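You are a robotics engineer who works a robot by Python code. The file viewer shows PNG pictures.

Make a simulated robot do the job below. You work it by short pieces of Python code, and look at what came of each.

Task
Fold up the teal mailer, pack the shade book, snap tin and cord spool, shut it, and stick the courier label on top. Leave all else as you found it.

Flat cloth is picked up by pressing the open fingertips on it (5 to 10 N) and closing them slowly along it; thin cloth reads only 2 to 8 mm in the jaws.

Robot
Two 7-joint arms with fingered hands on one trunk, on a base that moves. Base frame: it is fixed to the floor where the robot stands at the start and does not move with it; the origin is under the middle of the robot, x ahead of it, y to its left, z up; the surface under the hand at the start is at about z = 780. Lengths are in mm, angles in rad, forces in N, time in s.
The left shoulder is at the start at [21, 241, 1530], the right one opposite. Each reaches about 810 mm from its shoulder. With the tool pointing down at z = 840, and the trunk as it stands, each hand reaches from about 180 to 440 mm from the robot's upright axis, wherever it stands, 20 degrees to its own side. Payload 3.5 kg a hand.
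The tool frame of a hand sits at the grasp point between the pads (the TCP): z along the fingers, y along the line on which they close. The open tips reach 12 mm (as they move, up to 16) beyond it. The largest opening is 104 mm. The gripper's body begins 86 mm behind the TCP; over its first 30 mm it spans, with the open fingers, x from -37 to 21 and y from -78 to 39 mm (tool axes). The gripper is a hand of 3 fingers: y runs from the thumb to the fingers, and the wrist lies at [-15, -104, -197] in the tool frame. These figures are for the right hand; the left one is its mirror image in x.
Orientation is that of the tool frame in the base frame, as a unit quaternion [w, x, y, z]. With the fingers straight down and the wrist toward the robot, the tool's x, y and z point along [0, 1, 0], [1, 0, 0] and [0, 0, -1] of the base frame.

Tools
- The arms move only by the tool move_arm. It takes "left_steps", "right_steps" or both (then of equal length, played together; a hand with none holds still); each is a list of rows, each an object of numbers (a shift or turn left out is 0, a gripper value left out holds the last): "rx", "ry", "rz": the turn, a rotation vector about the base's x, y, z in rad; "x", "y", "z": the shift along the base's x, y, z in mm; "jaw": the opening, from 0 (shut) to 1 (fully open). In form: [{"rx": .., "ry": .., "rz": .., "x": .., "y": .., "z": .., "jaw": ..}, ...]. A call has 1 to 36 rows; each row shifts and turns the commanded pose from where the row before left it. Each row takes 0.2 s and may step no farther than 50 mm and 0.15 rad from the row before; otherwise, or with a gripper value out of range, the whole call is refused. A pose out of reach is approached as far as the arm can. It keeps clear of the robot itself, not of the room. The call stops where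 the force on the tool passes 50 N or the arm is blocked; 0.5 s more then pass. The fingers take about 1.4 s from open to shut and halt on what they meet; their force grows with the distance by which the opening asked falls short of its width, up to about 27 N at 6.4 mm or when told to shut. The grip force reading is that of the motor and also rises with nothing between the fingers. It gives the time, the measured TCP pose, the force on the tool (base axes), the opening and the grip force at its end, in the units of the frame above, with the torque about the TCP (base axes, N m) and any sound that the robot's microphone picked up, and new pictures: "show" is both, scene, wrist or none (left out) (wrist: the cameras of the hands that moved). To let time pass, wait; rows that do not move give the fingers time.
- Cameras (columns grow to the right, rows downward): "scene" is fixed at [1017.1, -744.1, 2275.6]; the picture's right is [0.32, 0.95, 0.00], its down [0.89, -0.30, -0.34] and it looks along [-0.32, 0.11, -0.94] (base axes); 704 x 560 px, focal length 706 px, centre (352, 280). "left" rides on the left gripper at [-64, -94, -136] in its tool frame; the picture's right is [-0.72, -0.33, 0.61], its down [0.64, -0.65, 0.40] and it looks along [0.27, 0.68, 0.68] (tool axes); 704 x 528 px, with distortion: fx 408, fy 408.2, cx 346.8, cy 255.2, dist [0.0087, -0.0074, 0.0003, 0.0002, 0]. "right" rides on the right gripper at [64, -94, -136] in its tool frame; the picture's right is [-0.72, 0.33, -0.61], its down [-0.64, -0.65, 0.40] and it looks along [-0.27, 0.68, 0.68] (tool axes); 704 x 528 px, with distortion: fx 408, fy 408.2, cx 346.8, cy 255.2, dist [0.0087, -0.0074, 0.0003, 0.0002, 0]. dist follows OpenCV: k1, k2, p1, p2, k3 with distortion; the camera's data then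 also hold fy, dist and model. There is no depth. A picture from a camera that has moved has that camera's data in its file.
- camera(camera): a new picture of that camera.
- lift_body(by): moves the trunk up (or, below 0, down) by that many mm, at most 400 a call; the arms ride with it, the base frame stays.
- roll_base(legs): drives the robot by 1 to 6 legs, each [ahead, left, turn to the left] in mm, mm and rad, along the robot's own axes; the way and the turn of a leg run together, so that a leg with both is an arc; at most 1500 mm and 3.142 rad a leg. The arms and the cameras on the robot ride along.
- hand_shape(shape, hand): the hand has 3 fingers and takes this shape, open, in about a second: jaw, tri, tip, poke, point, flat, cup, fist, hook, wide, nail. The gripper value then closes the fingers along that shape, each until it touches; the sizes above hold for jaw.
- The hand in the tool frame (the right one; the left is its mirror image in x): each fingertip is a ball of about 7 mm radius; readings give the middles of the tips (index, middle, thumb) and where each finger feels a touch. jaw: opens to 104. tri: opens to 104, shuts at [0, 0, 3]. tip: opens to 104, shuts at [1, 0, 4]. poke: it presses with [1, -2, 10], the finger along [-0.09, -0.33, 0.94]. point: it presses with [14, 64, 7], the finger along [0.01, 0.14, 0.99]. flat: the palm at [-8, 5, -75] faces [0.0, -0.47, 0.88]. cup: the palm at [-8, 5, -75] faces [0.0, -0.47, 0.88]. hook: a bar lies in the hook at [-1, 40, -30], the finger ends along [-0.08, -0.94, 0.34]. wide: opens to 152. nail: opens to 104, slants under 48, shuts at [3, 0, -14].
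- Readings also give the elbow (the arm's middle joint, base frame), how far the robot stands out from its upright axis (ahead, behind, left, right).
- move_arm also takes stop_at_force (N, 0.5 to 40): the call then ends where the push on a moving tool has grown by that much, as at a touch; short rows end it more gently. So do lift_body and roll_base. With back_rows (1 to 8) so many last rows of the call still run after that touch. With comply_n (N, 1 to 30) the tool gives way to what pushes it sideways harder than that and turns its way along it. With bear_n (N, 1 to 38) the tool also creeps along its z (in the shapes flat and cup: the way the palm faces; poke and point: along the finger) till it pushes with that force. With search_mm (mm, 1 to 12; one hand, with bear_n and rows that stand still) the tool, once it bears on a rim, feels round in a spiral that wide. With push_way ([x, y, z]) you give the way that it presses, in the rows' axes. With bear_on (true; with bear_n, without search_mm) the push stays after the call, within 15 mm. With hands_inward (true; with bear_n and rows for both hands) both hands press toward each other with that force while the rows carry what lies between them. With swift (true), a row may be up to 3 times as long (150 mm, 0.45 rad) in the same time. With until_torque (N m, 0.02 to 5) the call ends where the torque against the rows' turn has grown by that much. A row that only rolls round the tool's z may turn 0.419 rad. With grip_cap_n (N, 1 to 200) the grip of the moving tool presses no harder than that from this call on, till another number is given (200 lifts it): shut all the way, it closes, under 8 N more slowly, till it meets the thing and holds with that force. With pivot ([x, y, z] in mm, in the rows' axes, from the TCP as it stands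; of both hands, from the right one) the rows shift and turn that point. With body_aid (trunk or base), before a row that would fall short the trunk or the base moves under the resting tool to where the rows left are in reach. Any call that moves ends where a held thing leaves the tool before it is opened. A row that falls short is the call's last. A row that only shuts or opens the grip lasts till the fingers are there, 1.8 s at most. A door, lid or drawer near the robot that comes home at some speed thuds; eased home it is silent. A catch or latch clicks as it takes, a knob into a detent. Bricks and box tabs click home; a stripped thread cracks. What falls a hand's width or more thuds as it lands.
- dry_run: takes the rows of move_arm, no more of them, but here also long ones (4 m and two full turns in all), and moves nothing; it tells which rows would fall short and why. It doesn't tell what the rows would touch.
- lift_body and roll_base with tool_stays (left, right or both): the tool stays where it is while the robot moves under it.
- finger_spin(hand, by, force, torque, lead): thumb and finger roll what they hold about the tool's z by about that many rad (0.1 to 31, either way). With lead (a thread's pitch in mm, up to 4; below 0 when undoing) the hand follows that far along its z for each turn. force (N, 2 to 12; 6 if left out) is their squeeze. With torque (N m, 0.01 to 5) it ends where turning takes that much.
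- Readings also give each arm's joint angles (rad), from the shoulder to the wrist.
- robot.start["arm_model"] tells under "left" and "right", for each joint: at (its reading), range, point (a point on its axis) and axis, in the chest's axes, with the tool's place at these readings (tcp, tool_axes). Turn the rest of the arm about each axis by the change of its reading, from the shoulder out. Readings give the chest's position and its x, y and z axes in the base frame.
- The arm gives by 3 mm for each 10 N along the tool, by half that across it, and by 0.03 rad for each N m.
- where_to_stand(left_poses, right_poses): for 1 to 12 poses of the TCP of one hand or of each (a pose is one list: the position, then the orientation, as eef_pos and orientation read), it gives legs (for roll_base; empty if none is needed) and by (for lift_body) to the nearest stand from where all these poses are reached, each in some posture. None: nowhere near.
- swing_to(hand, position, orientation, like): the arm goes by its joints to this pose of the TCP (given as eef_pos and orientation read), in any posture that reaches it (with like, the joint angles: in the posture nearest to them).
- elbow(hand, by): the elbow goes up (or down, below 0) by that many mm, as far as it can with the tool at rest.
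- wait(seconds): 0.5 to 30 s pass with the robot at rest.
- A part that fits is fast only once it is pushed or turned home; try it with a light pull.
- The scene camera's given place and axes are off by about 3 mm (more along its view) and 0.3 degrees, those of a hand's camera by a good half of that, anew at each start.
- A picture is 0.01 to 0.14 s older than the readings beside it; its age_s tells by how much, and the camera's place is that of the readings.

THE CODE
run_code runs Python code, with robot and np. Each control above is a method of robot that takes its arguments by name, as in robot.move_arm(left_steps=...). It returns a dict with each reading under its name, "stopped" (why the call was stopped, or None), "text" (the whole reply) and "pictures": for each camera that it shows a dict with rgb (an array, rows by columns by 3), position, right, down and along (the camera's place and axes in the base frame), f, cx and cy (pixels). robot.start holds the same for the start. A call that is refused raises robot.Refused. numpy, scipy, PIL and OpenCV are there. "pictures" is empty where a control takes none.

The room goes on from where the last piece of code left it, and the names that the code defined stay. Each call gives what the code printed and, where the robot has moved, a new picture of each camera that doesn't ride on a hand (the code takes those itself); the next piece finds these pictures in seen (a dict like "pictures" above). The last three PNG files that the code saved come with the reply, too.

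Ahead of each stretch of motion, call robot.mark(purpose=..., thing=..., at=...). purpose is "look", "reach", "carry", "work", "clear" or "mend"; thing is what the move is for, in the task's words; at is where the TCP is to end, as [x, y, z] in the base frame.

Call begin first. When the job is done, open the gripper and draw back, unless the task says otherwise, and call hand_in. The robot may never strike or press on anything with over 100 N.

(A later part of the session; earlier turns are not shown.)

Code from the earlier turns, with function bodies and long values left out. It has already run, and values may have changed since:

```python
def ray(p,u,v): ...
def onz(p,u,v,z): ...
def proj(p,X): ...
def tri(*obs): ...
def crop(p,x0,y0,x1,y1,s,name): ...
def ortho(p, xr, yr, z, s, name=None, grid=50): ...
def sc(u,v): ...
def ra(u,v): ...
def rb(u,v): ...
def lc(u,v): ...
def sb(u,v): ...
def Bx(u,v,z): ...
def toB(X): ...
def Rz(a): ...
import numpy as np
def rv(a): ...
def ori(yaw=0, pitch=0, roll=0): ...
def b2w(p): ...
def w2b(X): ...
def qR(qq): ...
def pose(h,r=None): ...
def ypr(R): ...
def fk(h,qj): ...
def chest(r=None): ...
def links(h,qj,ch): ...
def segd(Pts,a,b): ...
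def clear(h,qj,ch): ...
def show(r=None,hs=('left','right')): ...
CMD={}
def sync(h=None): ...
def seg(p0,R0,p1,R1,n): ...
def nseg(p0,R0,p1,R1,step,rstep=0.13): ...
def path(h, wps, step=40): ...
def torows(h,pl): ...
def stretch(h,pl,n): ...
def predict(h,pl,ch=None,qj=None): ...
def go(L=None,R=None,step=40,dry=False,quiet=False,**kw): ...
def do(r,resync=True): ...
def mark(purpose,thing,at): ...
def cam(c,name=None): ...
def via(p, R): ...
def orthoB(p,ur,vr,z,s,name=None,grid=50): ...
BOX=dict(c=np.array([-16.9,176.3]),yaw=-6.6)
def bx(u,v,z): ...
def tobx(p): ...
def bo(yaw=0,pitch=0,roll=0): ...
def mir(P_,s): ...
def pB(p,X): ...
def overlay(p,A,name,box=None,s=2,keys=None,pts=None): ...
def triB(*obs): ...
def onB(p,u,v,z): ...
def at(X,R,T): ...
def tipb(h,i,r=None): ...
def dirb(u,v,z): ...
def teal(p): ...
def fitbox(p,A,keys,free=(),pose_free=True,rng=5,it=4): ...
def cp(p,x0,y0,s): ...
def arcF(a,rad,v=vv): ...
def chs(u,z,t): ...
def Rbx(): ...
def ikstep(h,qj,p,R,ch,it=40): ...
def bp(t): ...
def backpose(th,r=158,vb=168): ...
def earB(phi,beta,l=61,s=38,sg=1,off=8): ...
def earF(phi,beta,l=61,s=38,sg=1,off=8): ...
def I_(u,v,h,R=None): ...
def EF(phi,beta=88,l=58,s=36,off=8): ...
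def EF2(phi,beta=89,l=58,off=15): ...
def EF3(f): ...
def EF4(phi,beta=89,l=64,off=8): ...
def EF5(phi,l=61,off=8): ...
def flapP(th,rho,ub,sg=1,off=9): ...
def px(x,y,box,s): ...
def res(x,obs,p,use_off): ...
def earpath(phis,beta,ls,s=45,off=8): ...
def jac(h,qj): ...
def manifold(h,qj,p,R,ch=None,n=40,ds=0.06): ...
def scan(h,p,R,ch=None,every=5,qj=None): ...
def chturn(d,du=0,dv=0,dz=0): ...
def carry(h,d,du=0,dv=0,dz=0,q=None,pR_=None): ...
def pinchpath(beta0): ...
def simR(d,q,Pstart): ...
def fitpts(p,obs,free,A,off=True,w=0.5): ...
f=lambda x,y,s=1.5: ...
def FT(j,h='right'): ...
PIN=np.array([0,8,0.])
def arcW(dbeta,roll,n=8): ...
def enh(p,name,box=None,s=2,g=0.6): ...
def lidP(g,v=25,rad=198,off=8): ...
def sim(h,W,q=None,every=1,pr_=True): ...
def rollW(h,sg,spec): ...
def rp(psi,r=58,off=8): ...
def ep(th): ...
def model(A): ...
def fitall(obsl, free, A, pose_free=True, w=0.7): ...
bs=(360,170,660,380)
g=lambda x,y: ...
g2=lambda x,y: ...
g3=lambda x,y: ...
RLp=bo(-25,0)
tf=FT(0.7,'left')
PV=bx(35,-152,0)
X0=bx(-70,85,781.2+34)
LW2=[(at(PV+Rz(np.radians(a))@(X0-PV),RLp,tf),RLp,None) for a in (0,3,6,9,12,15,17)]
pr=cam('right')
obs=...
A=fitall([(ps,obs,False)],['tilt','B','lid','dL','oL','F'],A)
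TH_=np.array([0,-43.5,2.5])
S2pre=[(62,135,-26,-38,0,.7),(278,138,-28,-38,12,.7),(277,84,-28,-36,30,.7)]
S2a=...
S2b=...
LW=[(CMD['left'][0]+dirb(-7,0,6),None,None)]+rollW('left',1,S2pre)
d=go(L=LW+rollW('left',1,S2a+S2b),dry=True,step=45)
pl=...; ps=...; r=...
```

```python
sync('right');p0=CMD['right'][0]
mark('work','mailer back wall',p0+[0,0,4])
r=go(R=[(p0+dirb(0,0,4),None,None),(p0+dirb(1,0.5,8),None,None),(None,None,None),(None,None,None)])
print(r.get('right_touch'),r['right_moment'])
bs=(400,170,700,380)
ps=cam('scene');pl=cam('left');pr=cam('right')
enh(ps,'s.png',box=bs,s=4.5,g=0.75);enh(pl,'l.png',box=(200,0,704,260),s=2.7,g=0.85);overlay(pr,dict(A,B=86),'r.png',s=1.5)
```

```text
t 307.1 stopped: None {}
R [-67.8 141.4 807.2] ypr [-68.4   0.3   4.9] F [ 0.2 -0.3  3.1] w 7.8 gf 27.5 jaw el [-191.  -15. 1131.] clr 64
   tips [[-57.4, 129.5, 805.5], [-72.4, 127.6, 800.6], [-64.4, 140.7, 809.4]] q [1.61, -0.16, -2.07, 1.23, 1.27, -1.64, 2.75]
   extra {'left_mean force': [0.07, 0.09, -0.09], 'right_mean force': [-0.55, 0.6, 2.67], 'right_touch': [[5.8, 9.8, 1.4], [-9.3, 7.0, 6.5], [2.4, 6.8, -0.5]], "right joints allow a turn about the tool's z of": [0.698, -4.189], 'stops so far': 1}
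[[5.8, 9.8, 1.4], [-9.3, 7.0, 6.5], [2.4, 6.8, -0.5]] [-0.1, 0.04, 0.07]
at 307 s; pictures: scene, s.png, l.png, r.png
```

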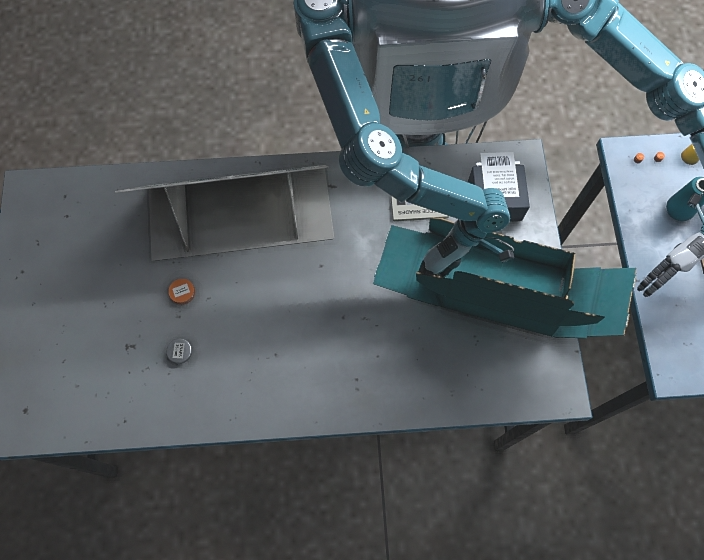

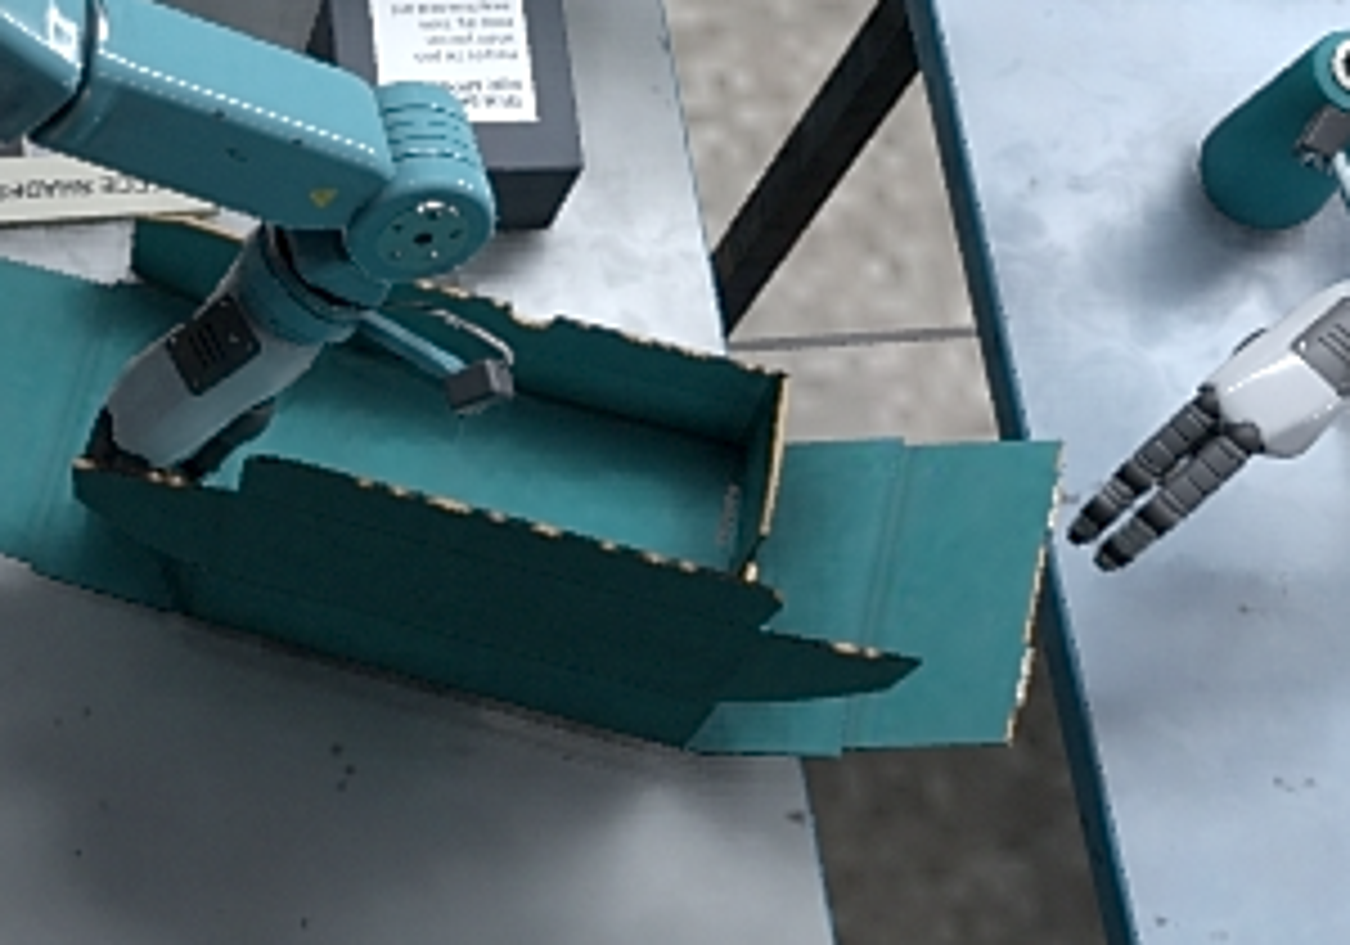

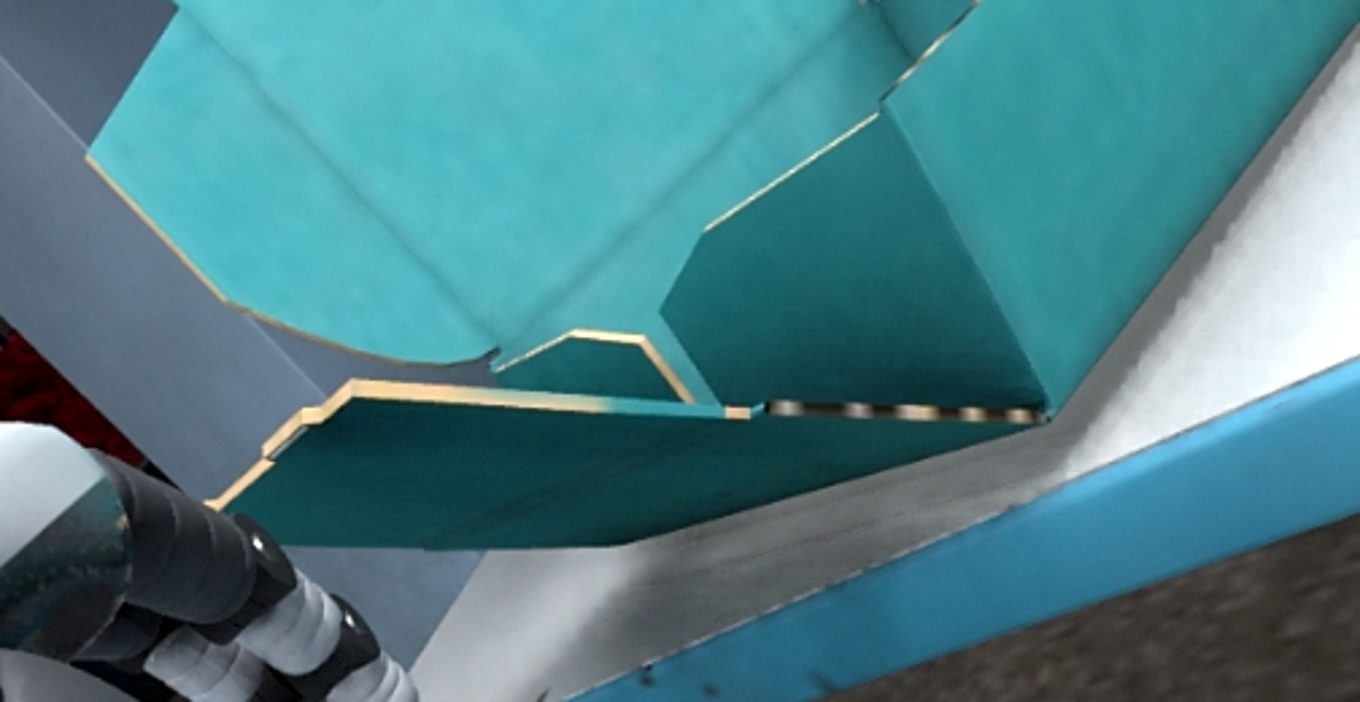

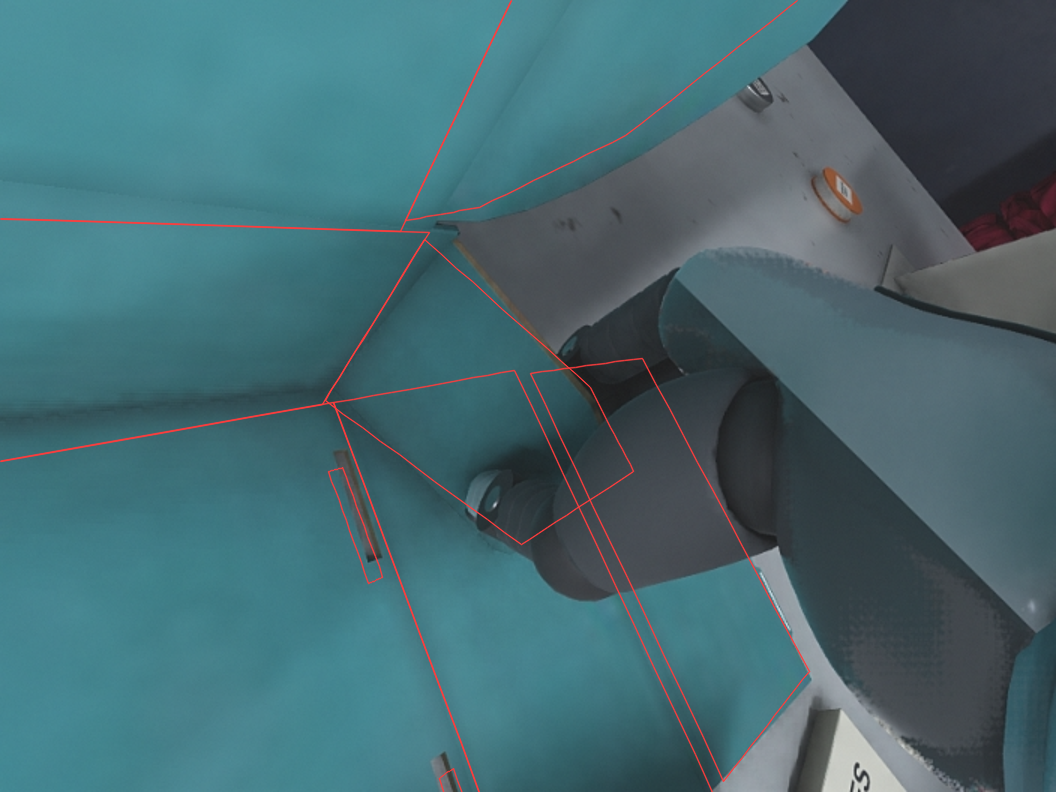

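```python
g=lambda x,y:px(x,y,bs,4.5);g3=lambda x,y:px(x,y,(200,0),2.7);g2=lambda x,y:px(x,y,(0,0),1.5)
obs=[(('base',1),g(185,614)),(('base',2),g(690,749)),(('oL',2),g(838,757)),(('iL',2),g(1010,743)),(('iL',3),g(1062,441)),(('oL',3),g(903,438)),(('B',2),g(720,704)),(('dL',4),g(922,661)),(('F',2),g(786,374)),(('dR',4),g(75,463)),(('tuck',7),g(762,628)),(('tuck',0),g(240,490)),(('oR',2),g(30,570))]
obl=[(('iL',3),g3(352,386)),(('oL',3),g3(768,408)),(('oL',0),g3(1045,417)),(('F',2),g3(883,100)),(('eFL',2),g3(660,312)),(('eBL',2),g3(643,340)),(('eBL',4),g3(497,370)),(('dL',4),g3(88,156)),(('dL',3),g3(225,302)),(('oL',2),g3(424,549))]
obr=[(('B',1),g2(458,228)),(('B',0),g2(333,398)),(('slotR1',2),g2(347,451)),(('slotR1',3),g2(381,559)),(('iR',3),g2(812,678))]
A.update(tilt=4,B=87)
A=fitall([(ps,obs,False),(pl,obl,True),(pr,obr,True)],['tilt','B','lid','dL','oL','F','eFL','eBL'],A)
M=model(dict(A,tilt=0));print(np.array([tobx(x)-[0,0,781.2] for x in M['dL']]).round(1))
print(np.array([tobx(x)-[0,0,781.2] for x in model(A)['iL']]).round(1));print(tipb('left',0),tipb('left',1))
overlay(ps,A,'s.png',box=bs,s=4.5);overlay(pl,A,'l.png',s=1.5)
```

```text
c [-45.2 291.2] yaw -18.78 {'tilt': 3.7, 'B': 88.5, 'lid': -5.8, 'dL': 10.0, 'oL': 41.2, 'F': 85.2, 'eFL': 83.9, 'eBL': 86.4} off [ 1.7 -0.9  1.1 -1.4 -1.4  0.2] res [-0.6  0.   0.4  0.3  0.2 -1.  -0.6  0.1  0.2  0.1 -0.3  0.6 -0.6  0.1
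  2.1 -0.2  0.4  0.5 -2.5 -0.7 -0.8 -0.2 -0.9  0.3  0.5  0.1  1.2 -0.6
  0.7  1.1  0.5 -0.7 -0.9  0.7  0.7  0.6 -0.1  0.5  0.5  0.1  0.1 -0.4
  0.8 -2.6 -0.1 -2.2 -0.2  0.2 -0.9 -1.  -1.   0.2  0.3  0.  -1.  -3.
 -0.  -0.1  0.3  0.2 -0.9  1.4]
[[ 83.5 115.   79.9]
 [ 81.2 131.7  85.3]
 [ 79.1 161.3 109.7]
 [ 80.  184.9 150. ]
 [ 87.4 184.9 207.5]
 [102.3 115.  226.7]]
[[-78.5 185.   75.5]
 [ 78.5 185.   75.5]
 [ 75.5 237.1 127.3]
 [-75.5 237.1 127.3]]
[-55.  266.3 863.6] [-47.  281.6 863.9]
at 307 s; pictures: s.png, l.png
```

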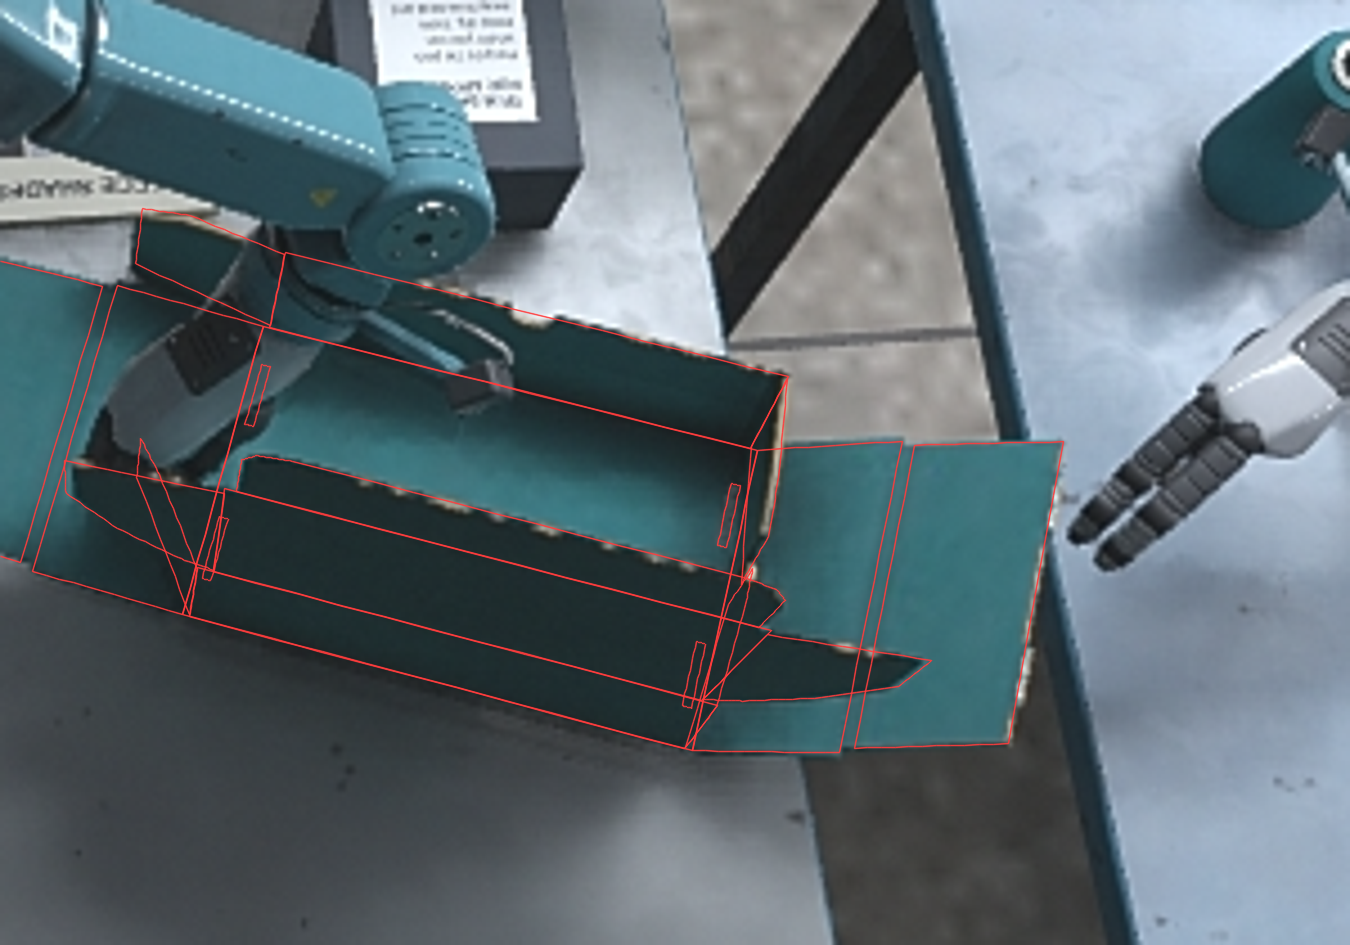

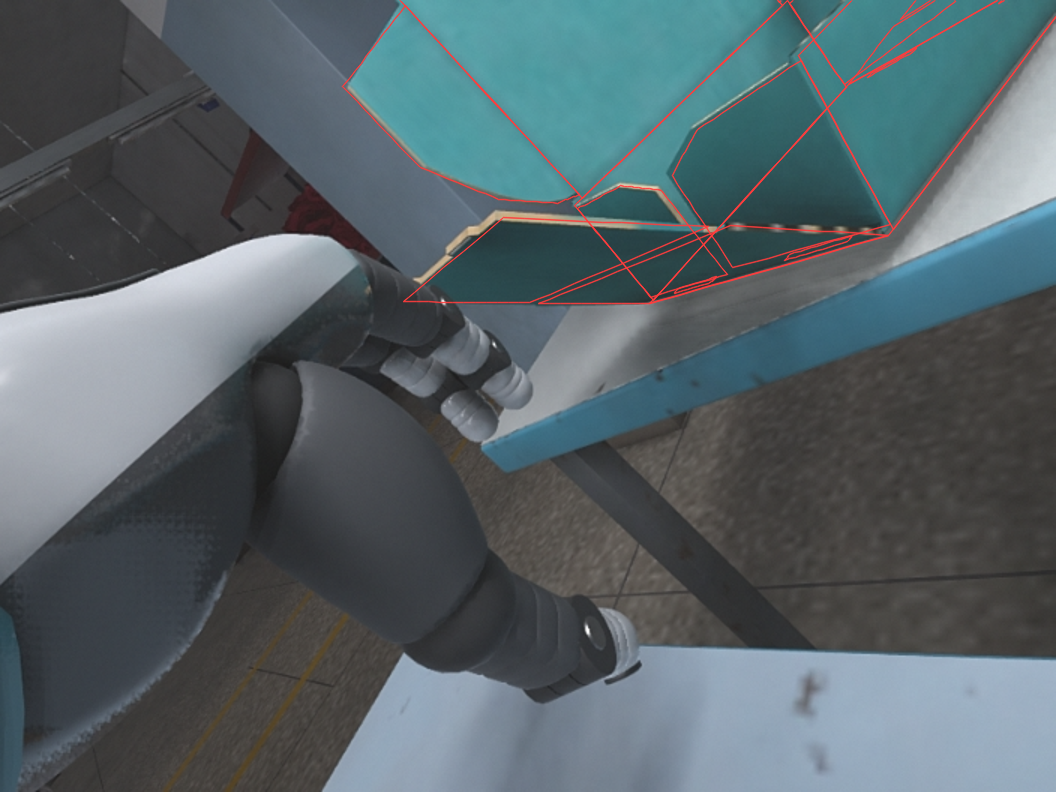

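```python
p0,R0_=CMD['right'];Xp=p0+R0_@PIN;yp=ypr(R0_)
R1=ori(yp[0]+7,yp[1]+7,yp[2])
W=[(at(Xp+[0,0,1.2],ori(yp[0]+3.5,yp[1]+3.5,yp[2]),PIN),ori(yp[0]+3.5,yp[1]+3.5,yp[2]),None),(at(Xp+dirb(0.5,0,2.5),R1,PIN),R1,None),(None,None,None),(None,None,None)]
predict('right',path('right',W))
mark('work','mailer back wall',W[1][0])
r=go(R=W)
print(r.get('right_touch'),r['right_moment'])
ps=cam('scene');pl=cam('left');pr=cam('right')
enh(ps,'s.png',box=bs,s=4.5,g=0.75);enh(pl,'l.png',box=(200,0,704,260),s=2.7,g=0.85);overlay(pr,dict(A,B=86),'r.png',s=1.5)
```

```text
right pred clr [71, 75, 75, 75] maxerr 0 elbow [-196.    0. 1135.] q [ 1.63 -0.21 -2.13  1.27  1.22 -1.69  2.74] sh-wr 501
t 308.1 stopped: None {}
R [-68.6 139.8 808.6] ypr [-61.5   7.    4.7] F [-0.1  0.5  2.7] w 7.5 gf 26.9 jaw el [-197.   -5. 1112.] clr 57
   tips [[-56.9, 129.0, 808.7], [-71.3, 125.7, 803.1], [-64.1, 139.5, 811.0]] q [1.53, -0.18, -2.02, 1.23, 1.09, -1.76, 2.69]
   extra {'left_mean force': [0.36, 0.08, 0.44], 'right_mean force': [0.33, 0.08, 2.01], 'right_touch': [[6.5, 10.9, 0.7], [-8.0, 5.8, 4.9], [2.3, 7.1, 0.0]], "right joints allow a turn about the tool's z of": [0.873, -2.443], 'stops so far': 1}
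[[6.5, 10.9, 0.7], [-8.0, 5.8, 4.9], [2.3, 7.1, 0.0]] [-0.08, 0.05, 0.05]
at 308 s; pictures: scene, s.png, l.png, r.png
```

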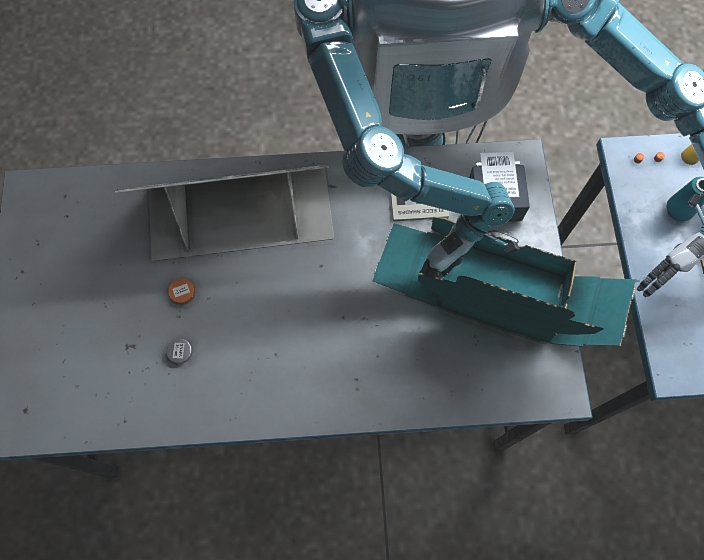

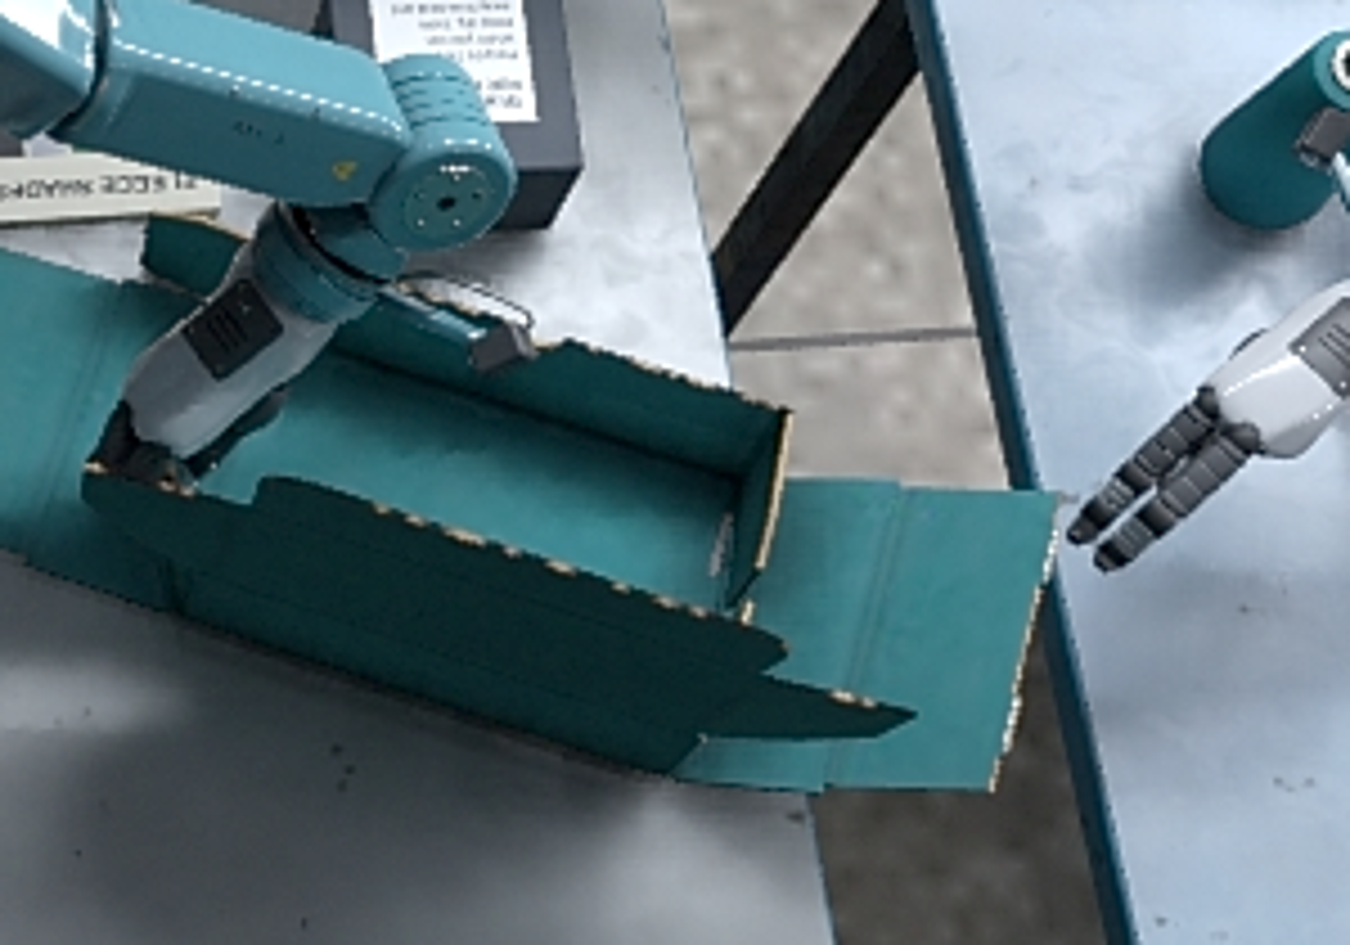

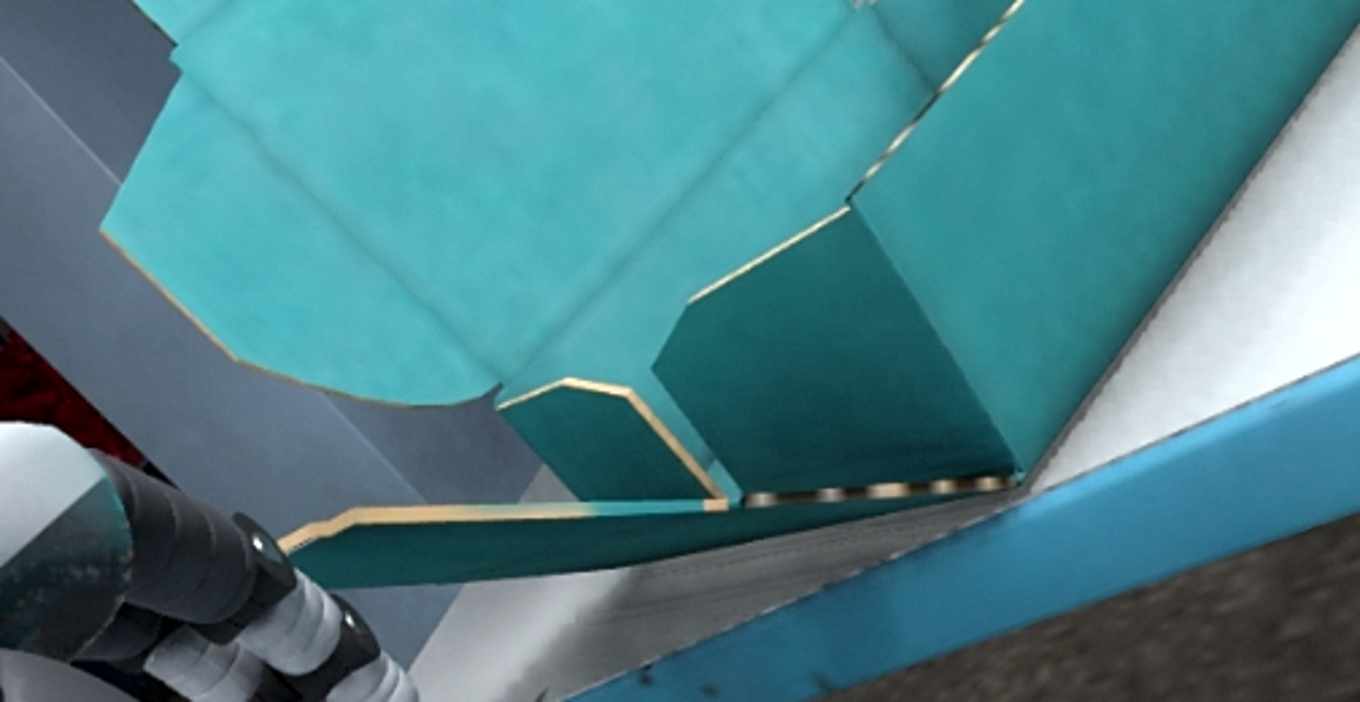

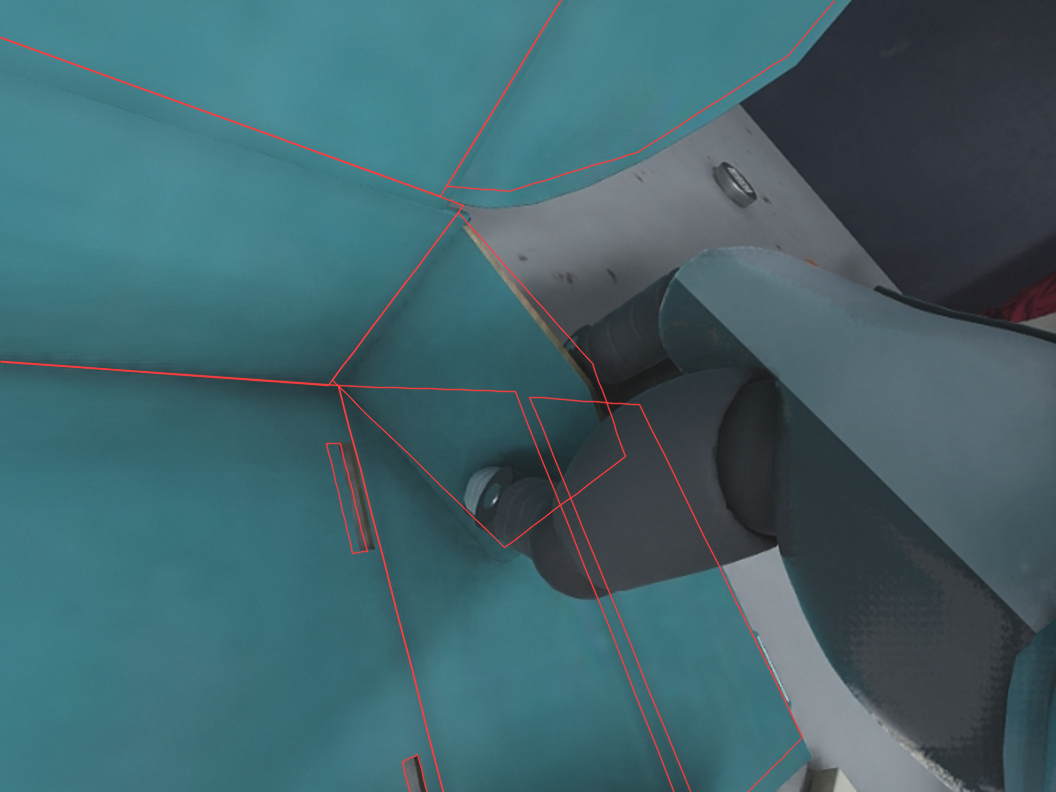

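```python
obs=[(('base',1),g(183,616)),(('base',2),g(668,777)),(('oL',2),g(822,794)),(('iL',2),g(992,791)),(('iL',3),g(1059,492)),(('oL',3),g(898,483)),(('B',2),g(703,738)),(('dL',4),g(917,714)),(('F',2),g(791,411)),(('dR',4),g(85,467)),(('tuck',7),g(761,676)),(('tuck',0),g(253,505)),(('oR',2),g(24,563))]
obl=[(('iL',3),g3(354,516)),(('oL',3),g3(744,500)),(('oL',0),g3(1020,480)),(('F',2),g3(849,200)),(('eFL',2),g3(653,370)),(('eBL',2),g3(630,392)),(('eBL',4),g3(499,406)),(('dL',4),g3(102,230)),(('dL',3),g3(237,360))]
obr=[(('B',1),g2(469,217)),(('B',0),g2(343,388)),(('slotR1',2),g2(352,444)),(('slotR1',3),g2(375,549)),(('iR',3),g2(812,756))]
A=fitall([(ps,obs,False),(pl,obl,True),(pr,obr,True)],['tilt','B','lid','dL','oL','F','eFL','eBL'],A)
M=model(dict(A,tilt=0));print(np.array([tobx(x)-[0,0,781.2] for x in M['dL']]).round(1))
print(np.array([tobx(x)-[0,0,781.2] for x in model(A)['iL']]).round(1));print(tipb('left',0),tipb('left',1))
ps=cam('scene');pl=cam('left')
overlay(ps,A,'s.png',box=bs,s=4.5);overlay(pl,A,'l.png',s=1.5)
```

```text
c [-38.9 288.7] yaw -21.4 {'tilt': 0.9, 'B': 87.8, 'lid': -6.2, 'dL': 10.6, 'oL': 41.2, 'F': 85.5, 'eFL': 84.1, 'eBL': 85.0} off [ 1.3 -0.6  1.5 -1.5 -0.9 -0.6] res [-2.  -0.5  0.9  0.4 -0.4 -0.9 -0.5  0.2  0.2  0.6  0.   0.1  0.3 -0.
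  2.  -0.2  0.1  0.7 -2.2 -0.8 -0.5 -0.4 -1.2  0.5  0.4  0.2  0.9 -0.4
  1.1  1.3  0.2 -0.5 -0.8  0.   0.7  0.6 -0.5  0.6  0.5  0.4  0.3  0.1
  0.6 -2.4 -0.1 -1.9  0.1 -1.  -0.7 -0.4  0.5 -0.7 -0.1 -0.5  0.  -0.1
 -0.2  0.3 -1.1  1. ]
[[ 84.4 115.   79.9]
 [ 82.  131.7  85.3]
 [ 80.  161.2 109.9]
 [ 81.5 184.8 150.1]
 [ 90.  184.8 207.5]
 [106.  115.  226.3]]
[[-78.5 188.3  60.1]
 [ 78.5 188.3  60.1]
 [ 75.5 242.8 109.4]
 [-75.5 242.8 109.4]]
[-73.8 263.4 863.2] [-66.5 279.1 863.5]
at 308 s; pictures: s.png, l.png
```

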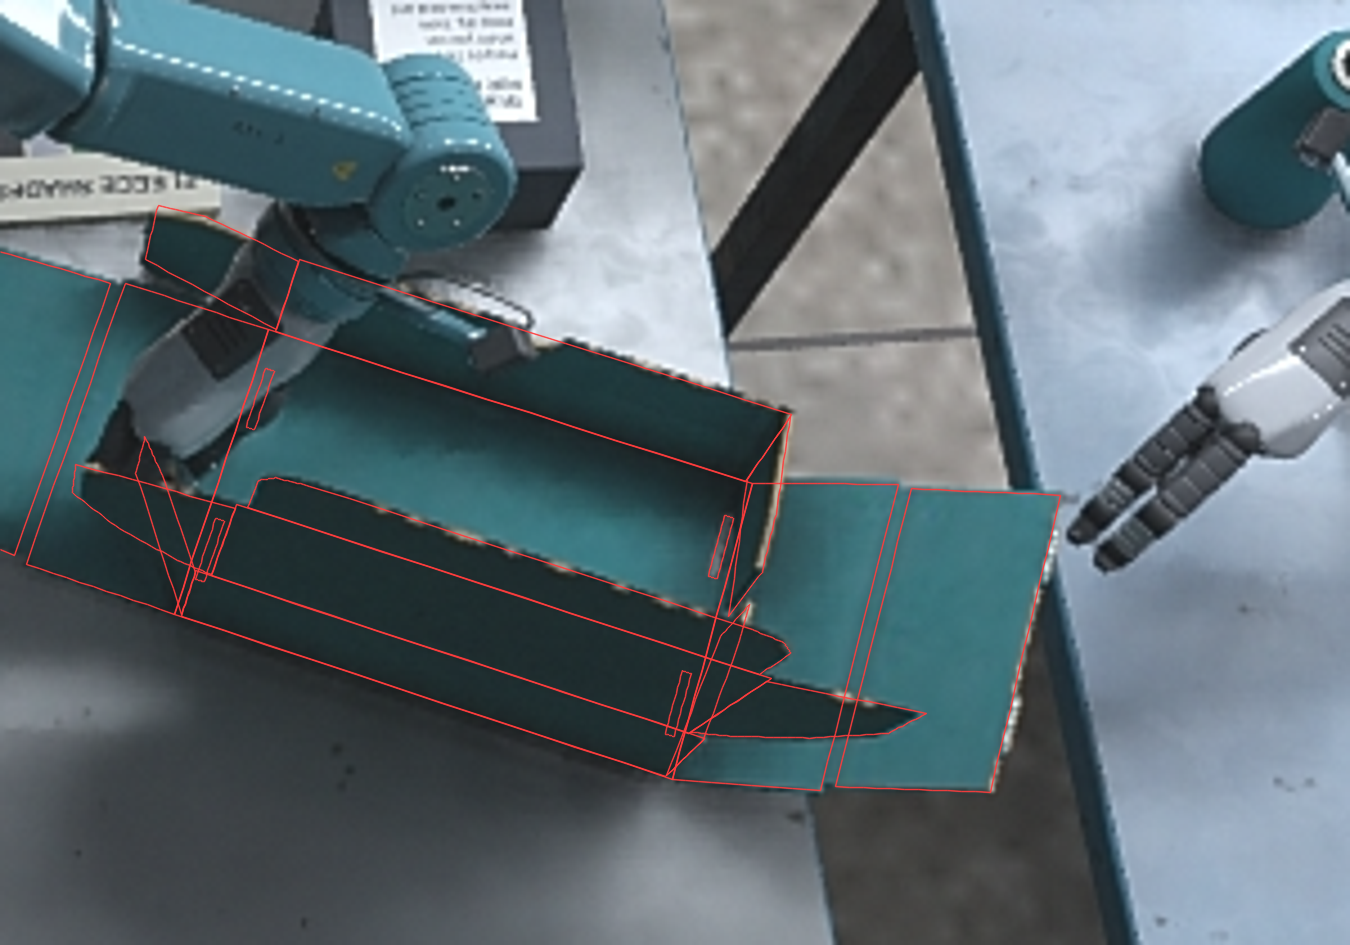

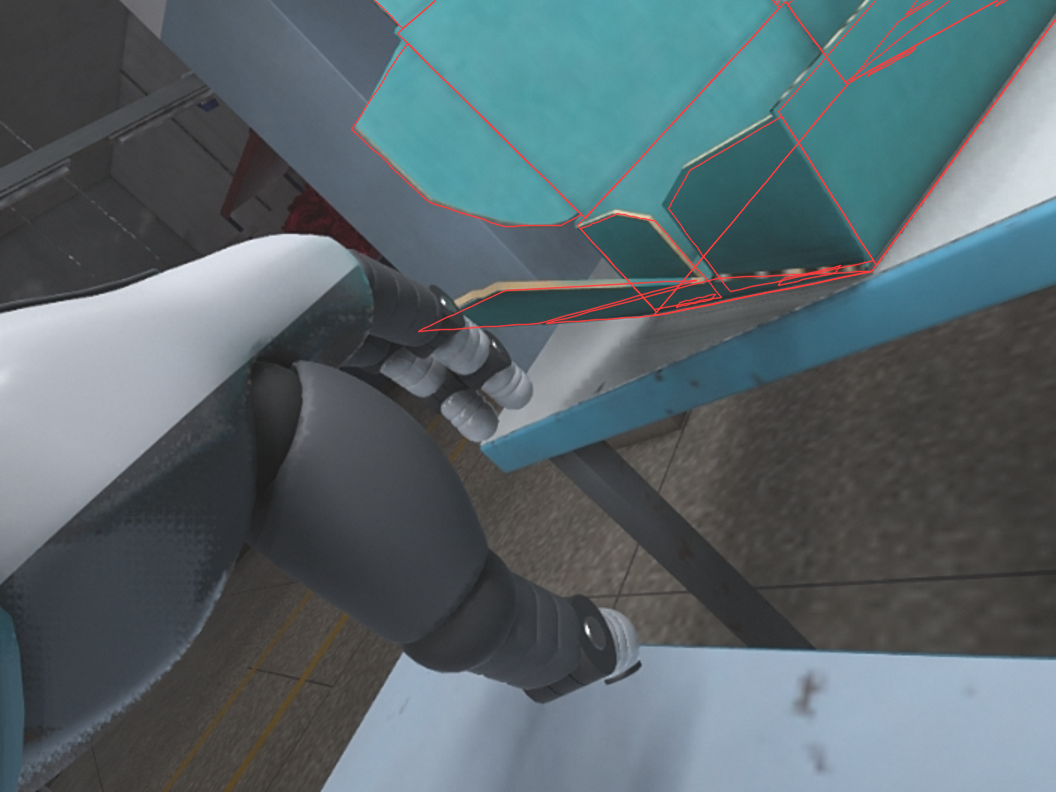

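```python
def rollW2(h,sg,spec,PV):
    out=[]
    for v,hh,u,yw,pt,rl,j,dl in spec:
        Rd=Rz(np.radians(dl));R_=Rd@bo(yw*sg,pt,rl*sg);X=PV+Rd@(bx(u,v*sg,781.2+hh)-PV);out.append((at(X,R_,FT(j,h)),R_,j))
    return out
PV=bx(35,-152,0)
def ep2(th,below,out=17): t=np.radians(th);return (126+158*np.cos(t)+out,158*np.sin(t)+3-below)
spec=[(272,86,-38,-26,30,0,.7,0)]+[(*ep2(th,bl,o),-38,yw,pt,0,.7,dl) for th,bl,o,yw,pt,dl in [(41,20,17,-27,30,0),(47,21,17,-30,30,.3),(54,23,17,-34,29,.9),(61,25,16,-39,28,1.6),(68,26,16,-44,27,2.3),(75,26,15,-49,25,3),(82,26,14,-54,24,3.7)]]
LW=rollW2('left',1,spec,PV)
sim('left',LW,every=2)
d=go(L=LW,dry=True)
if 'every row is in reach' in d['text']:
    mark('work','mailer left side flap',LW[-1][0])
    r=go(L=LW,stop_at_force=4);show(r,('right',))
    print(tipb('left',0),tipb('left',1),r.get('left_touch'))
    ps=cam('scene');pl=cam('left');pr=cam('right')
    enh(ps,'s.png',box=bs,s=4.5,g=0.75);enh(pl,'l.png',s=1.8,g=0.85);overlay(pr,A,'r.png',s=1.5)
```

```text
0 [-74. 287.  67.] camB [-152.  650.  919.] el [-356.  614. 1060.] toOther 339 sw 564 clr 516 e 0 [ 1.    0.93 -0.98  0.71 -0.56  1.11  1.41]
2 [-75. 268.  79.] camB [-155.  642.  931.] el [-365.  622. 1066.] toOther 318 sw 555 clr 516 e 0 [ 0.99  0.97 -0.99  0.82 -0.57  1.1   1.44]
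4 [-82. 239.  99.] camB [-159.  633.  956.] el [-370.  630. 1078.] toOther 287 sw 542 clr 516 e 0 [ 1.04  1.02 -1.03  0.96 -0.62  1.15  1.49]
6 [-86. 205. 114.] camB [-158.  618.  979.] el [-368.  633. 1089.] toOther 253 sw 528 clr 516 e 0 [ 1.1   1.04 -1.07  1.07 -0.7   1.2   1.55]
7 [-86. 187. 119.] camB [-156.  608.  986.] el [-365.  632. 1091.] toOther 235 sw 522 clr 516 e 0 [ 1.12  1.03 -1.09  1.12 -0.73  1.23  1.57]
left pred clr [516, 516, 516, 516, 516, 516, 516, 516] maxerr 0 elbow [-365.  632. 1091.] q [ 1.12  1.03 -1.09  1.12 -0.73  1.23  1.57] sh-wr 522
8 rows; every row is in reach
left fingertips at the last pose, as now bent (base frame): [[681.0, -100.0, 914.0], [698.0, -98.0, 913.0], [685.0, -19.0, 879.0]]
t 315.0 stopped: None {}
L [-50.2 494.2 899.1] ypr [-71.8  23.9  -0.1] F [-0.1  0.6 -0.1] w 72.0 gf 0.0 jaw el [-362.  630. 1093.] clr 515
   tips [[-43.3, 454.6, 913.2], [-26.9, 459.1, 913.4], [-62.7, 531.3, 878.4]] q [1.12, 1.03, -1.08, 1.11, -0.74, 1.24, 1.57]
   extra {'left_touch': [[-9.3, 51.1, 3.5], None, None], 'right_touch': [[6.9, 12.5, 0.9], [-10.2, 5.5, 5.0], [0.7, 6.3, -0.5]], "left joints allow a turn about the tool's z of": [1.047, -0.873], 'stops so far': 1}
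t 315.0 stopped: None {}
R [-68.9 139.7 808.2] ypr [-61.7   7.1   4.7] F [-0.6 -0.5  2.1] w 7.2 gf 27.6 jaw el [-200.   -7. 1112.] clr 56
   tips [[-56.6, 127.5, 808.4], [-74.0, 124.1, 802.1], [-66.0, 138.0, 809.1]] q [1.53, -0.18, -2.02, 1.23, 1.09, -1.76, 2.69]
   extra {'left_touch': [[-9.3, 51.1, 3.5], None, None], 'right_touch': [[6.9, 12.5, 0.9], [-10.2, 5.5, 5.0], [0.7, 6.3, -0.5]], "left joints allow a turn about the tool's z of": [1.047, -0.873], 'stops so far': 1}
[-64.6 152.9 913.2] [-51.  163.1 913.4] [[-9.3, 51.1, 3.5], None, None]
at 315 s; pictures: scene, s.png, l.png, r.png
```

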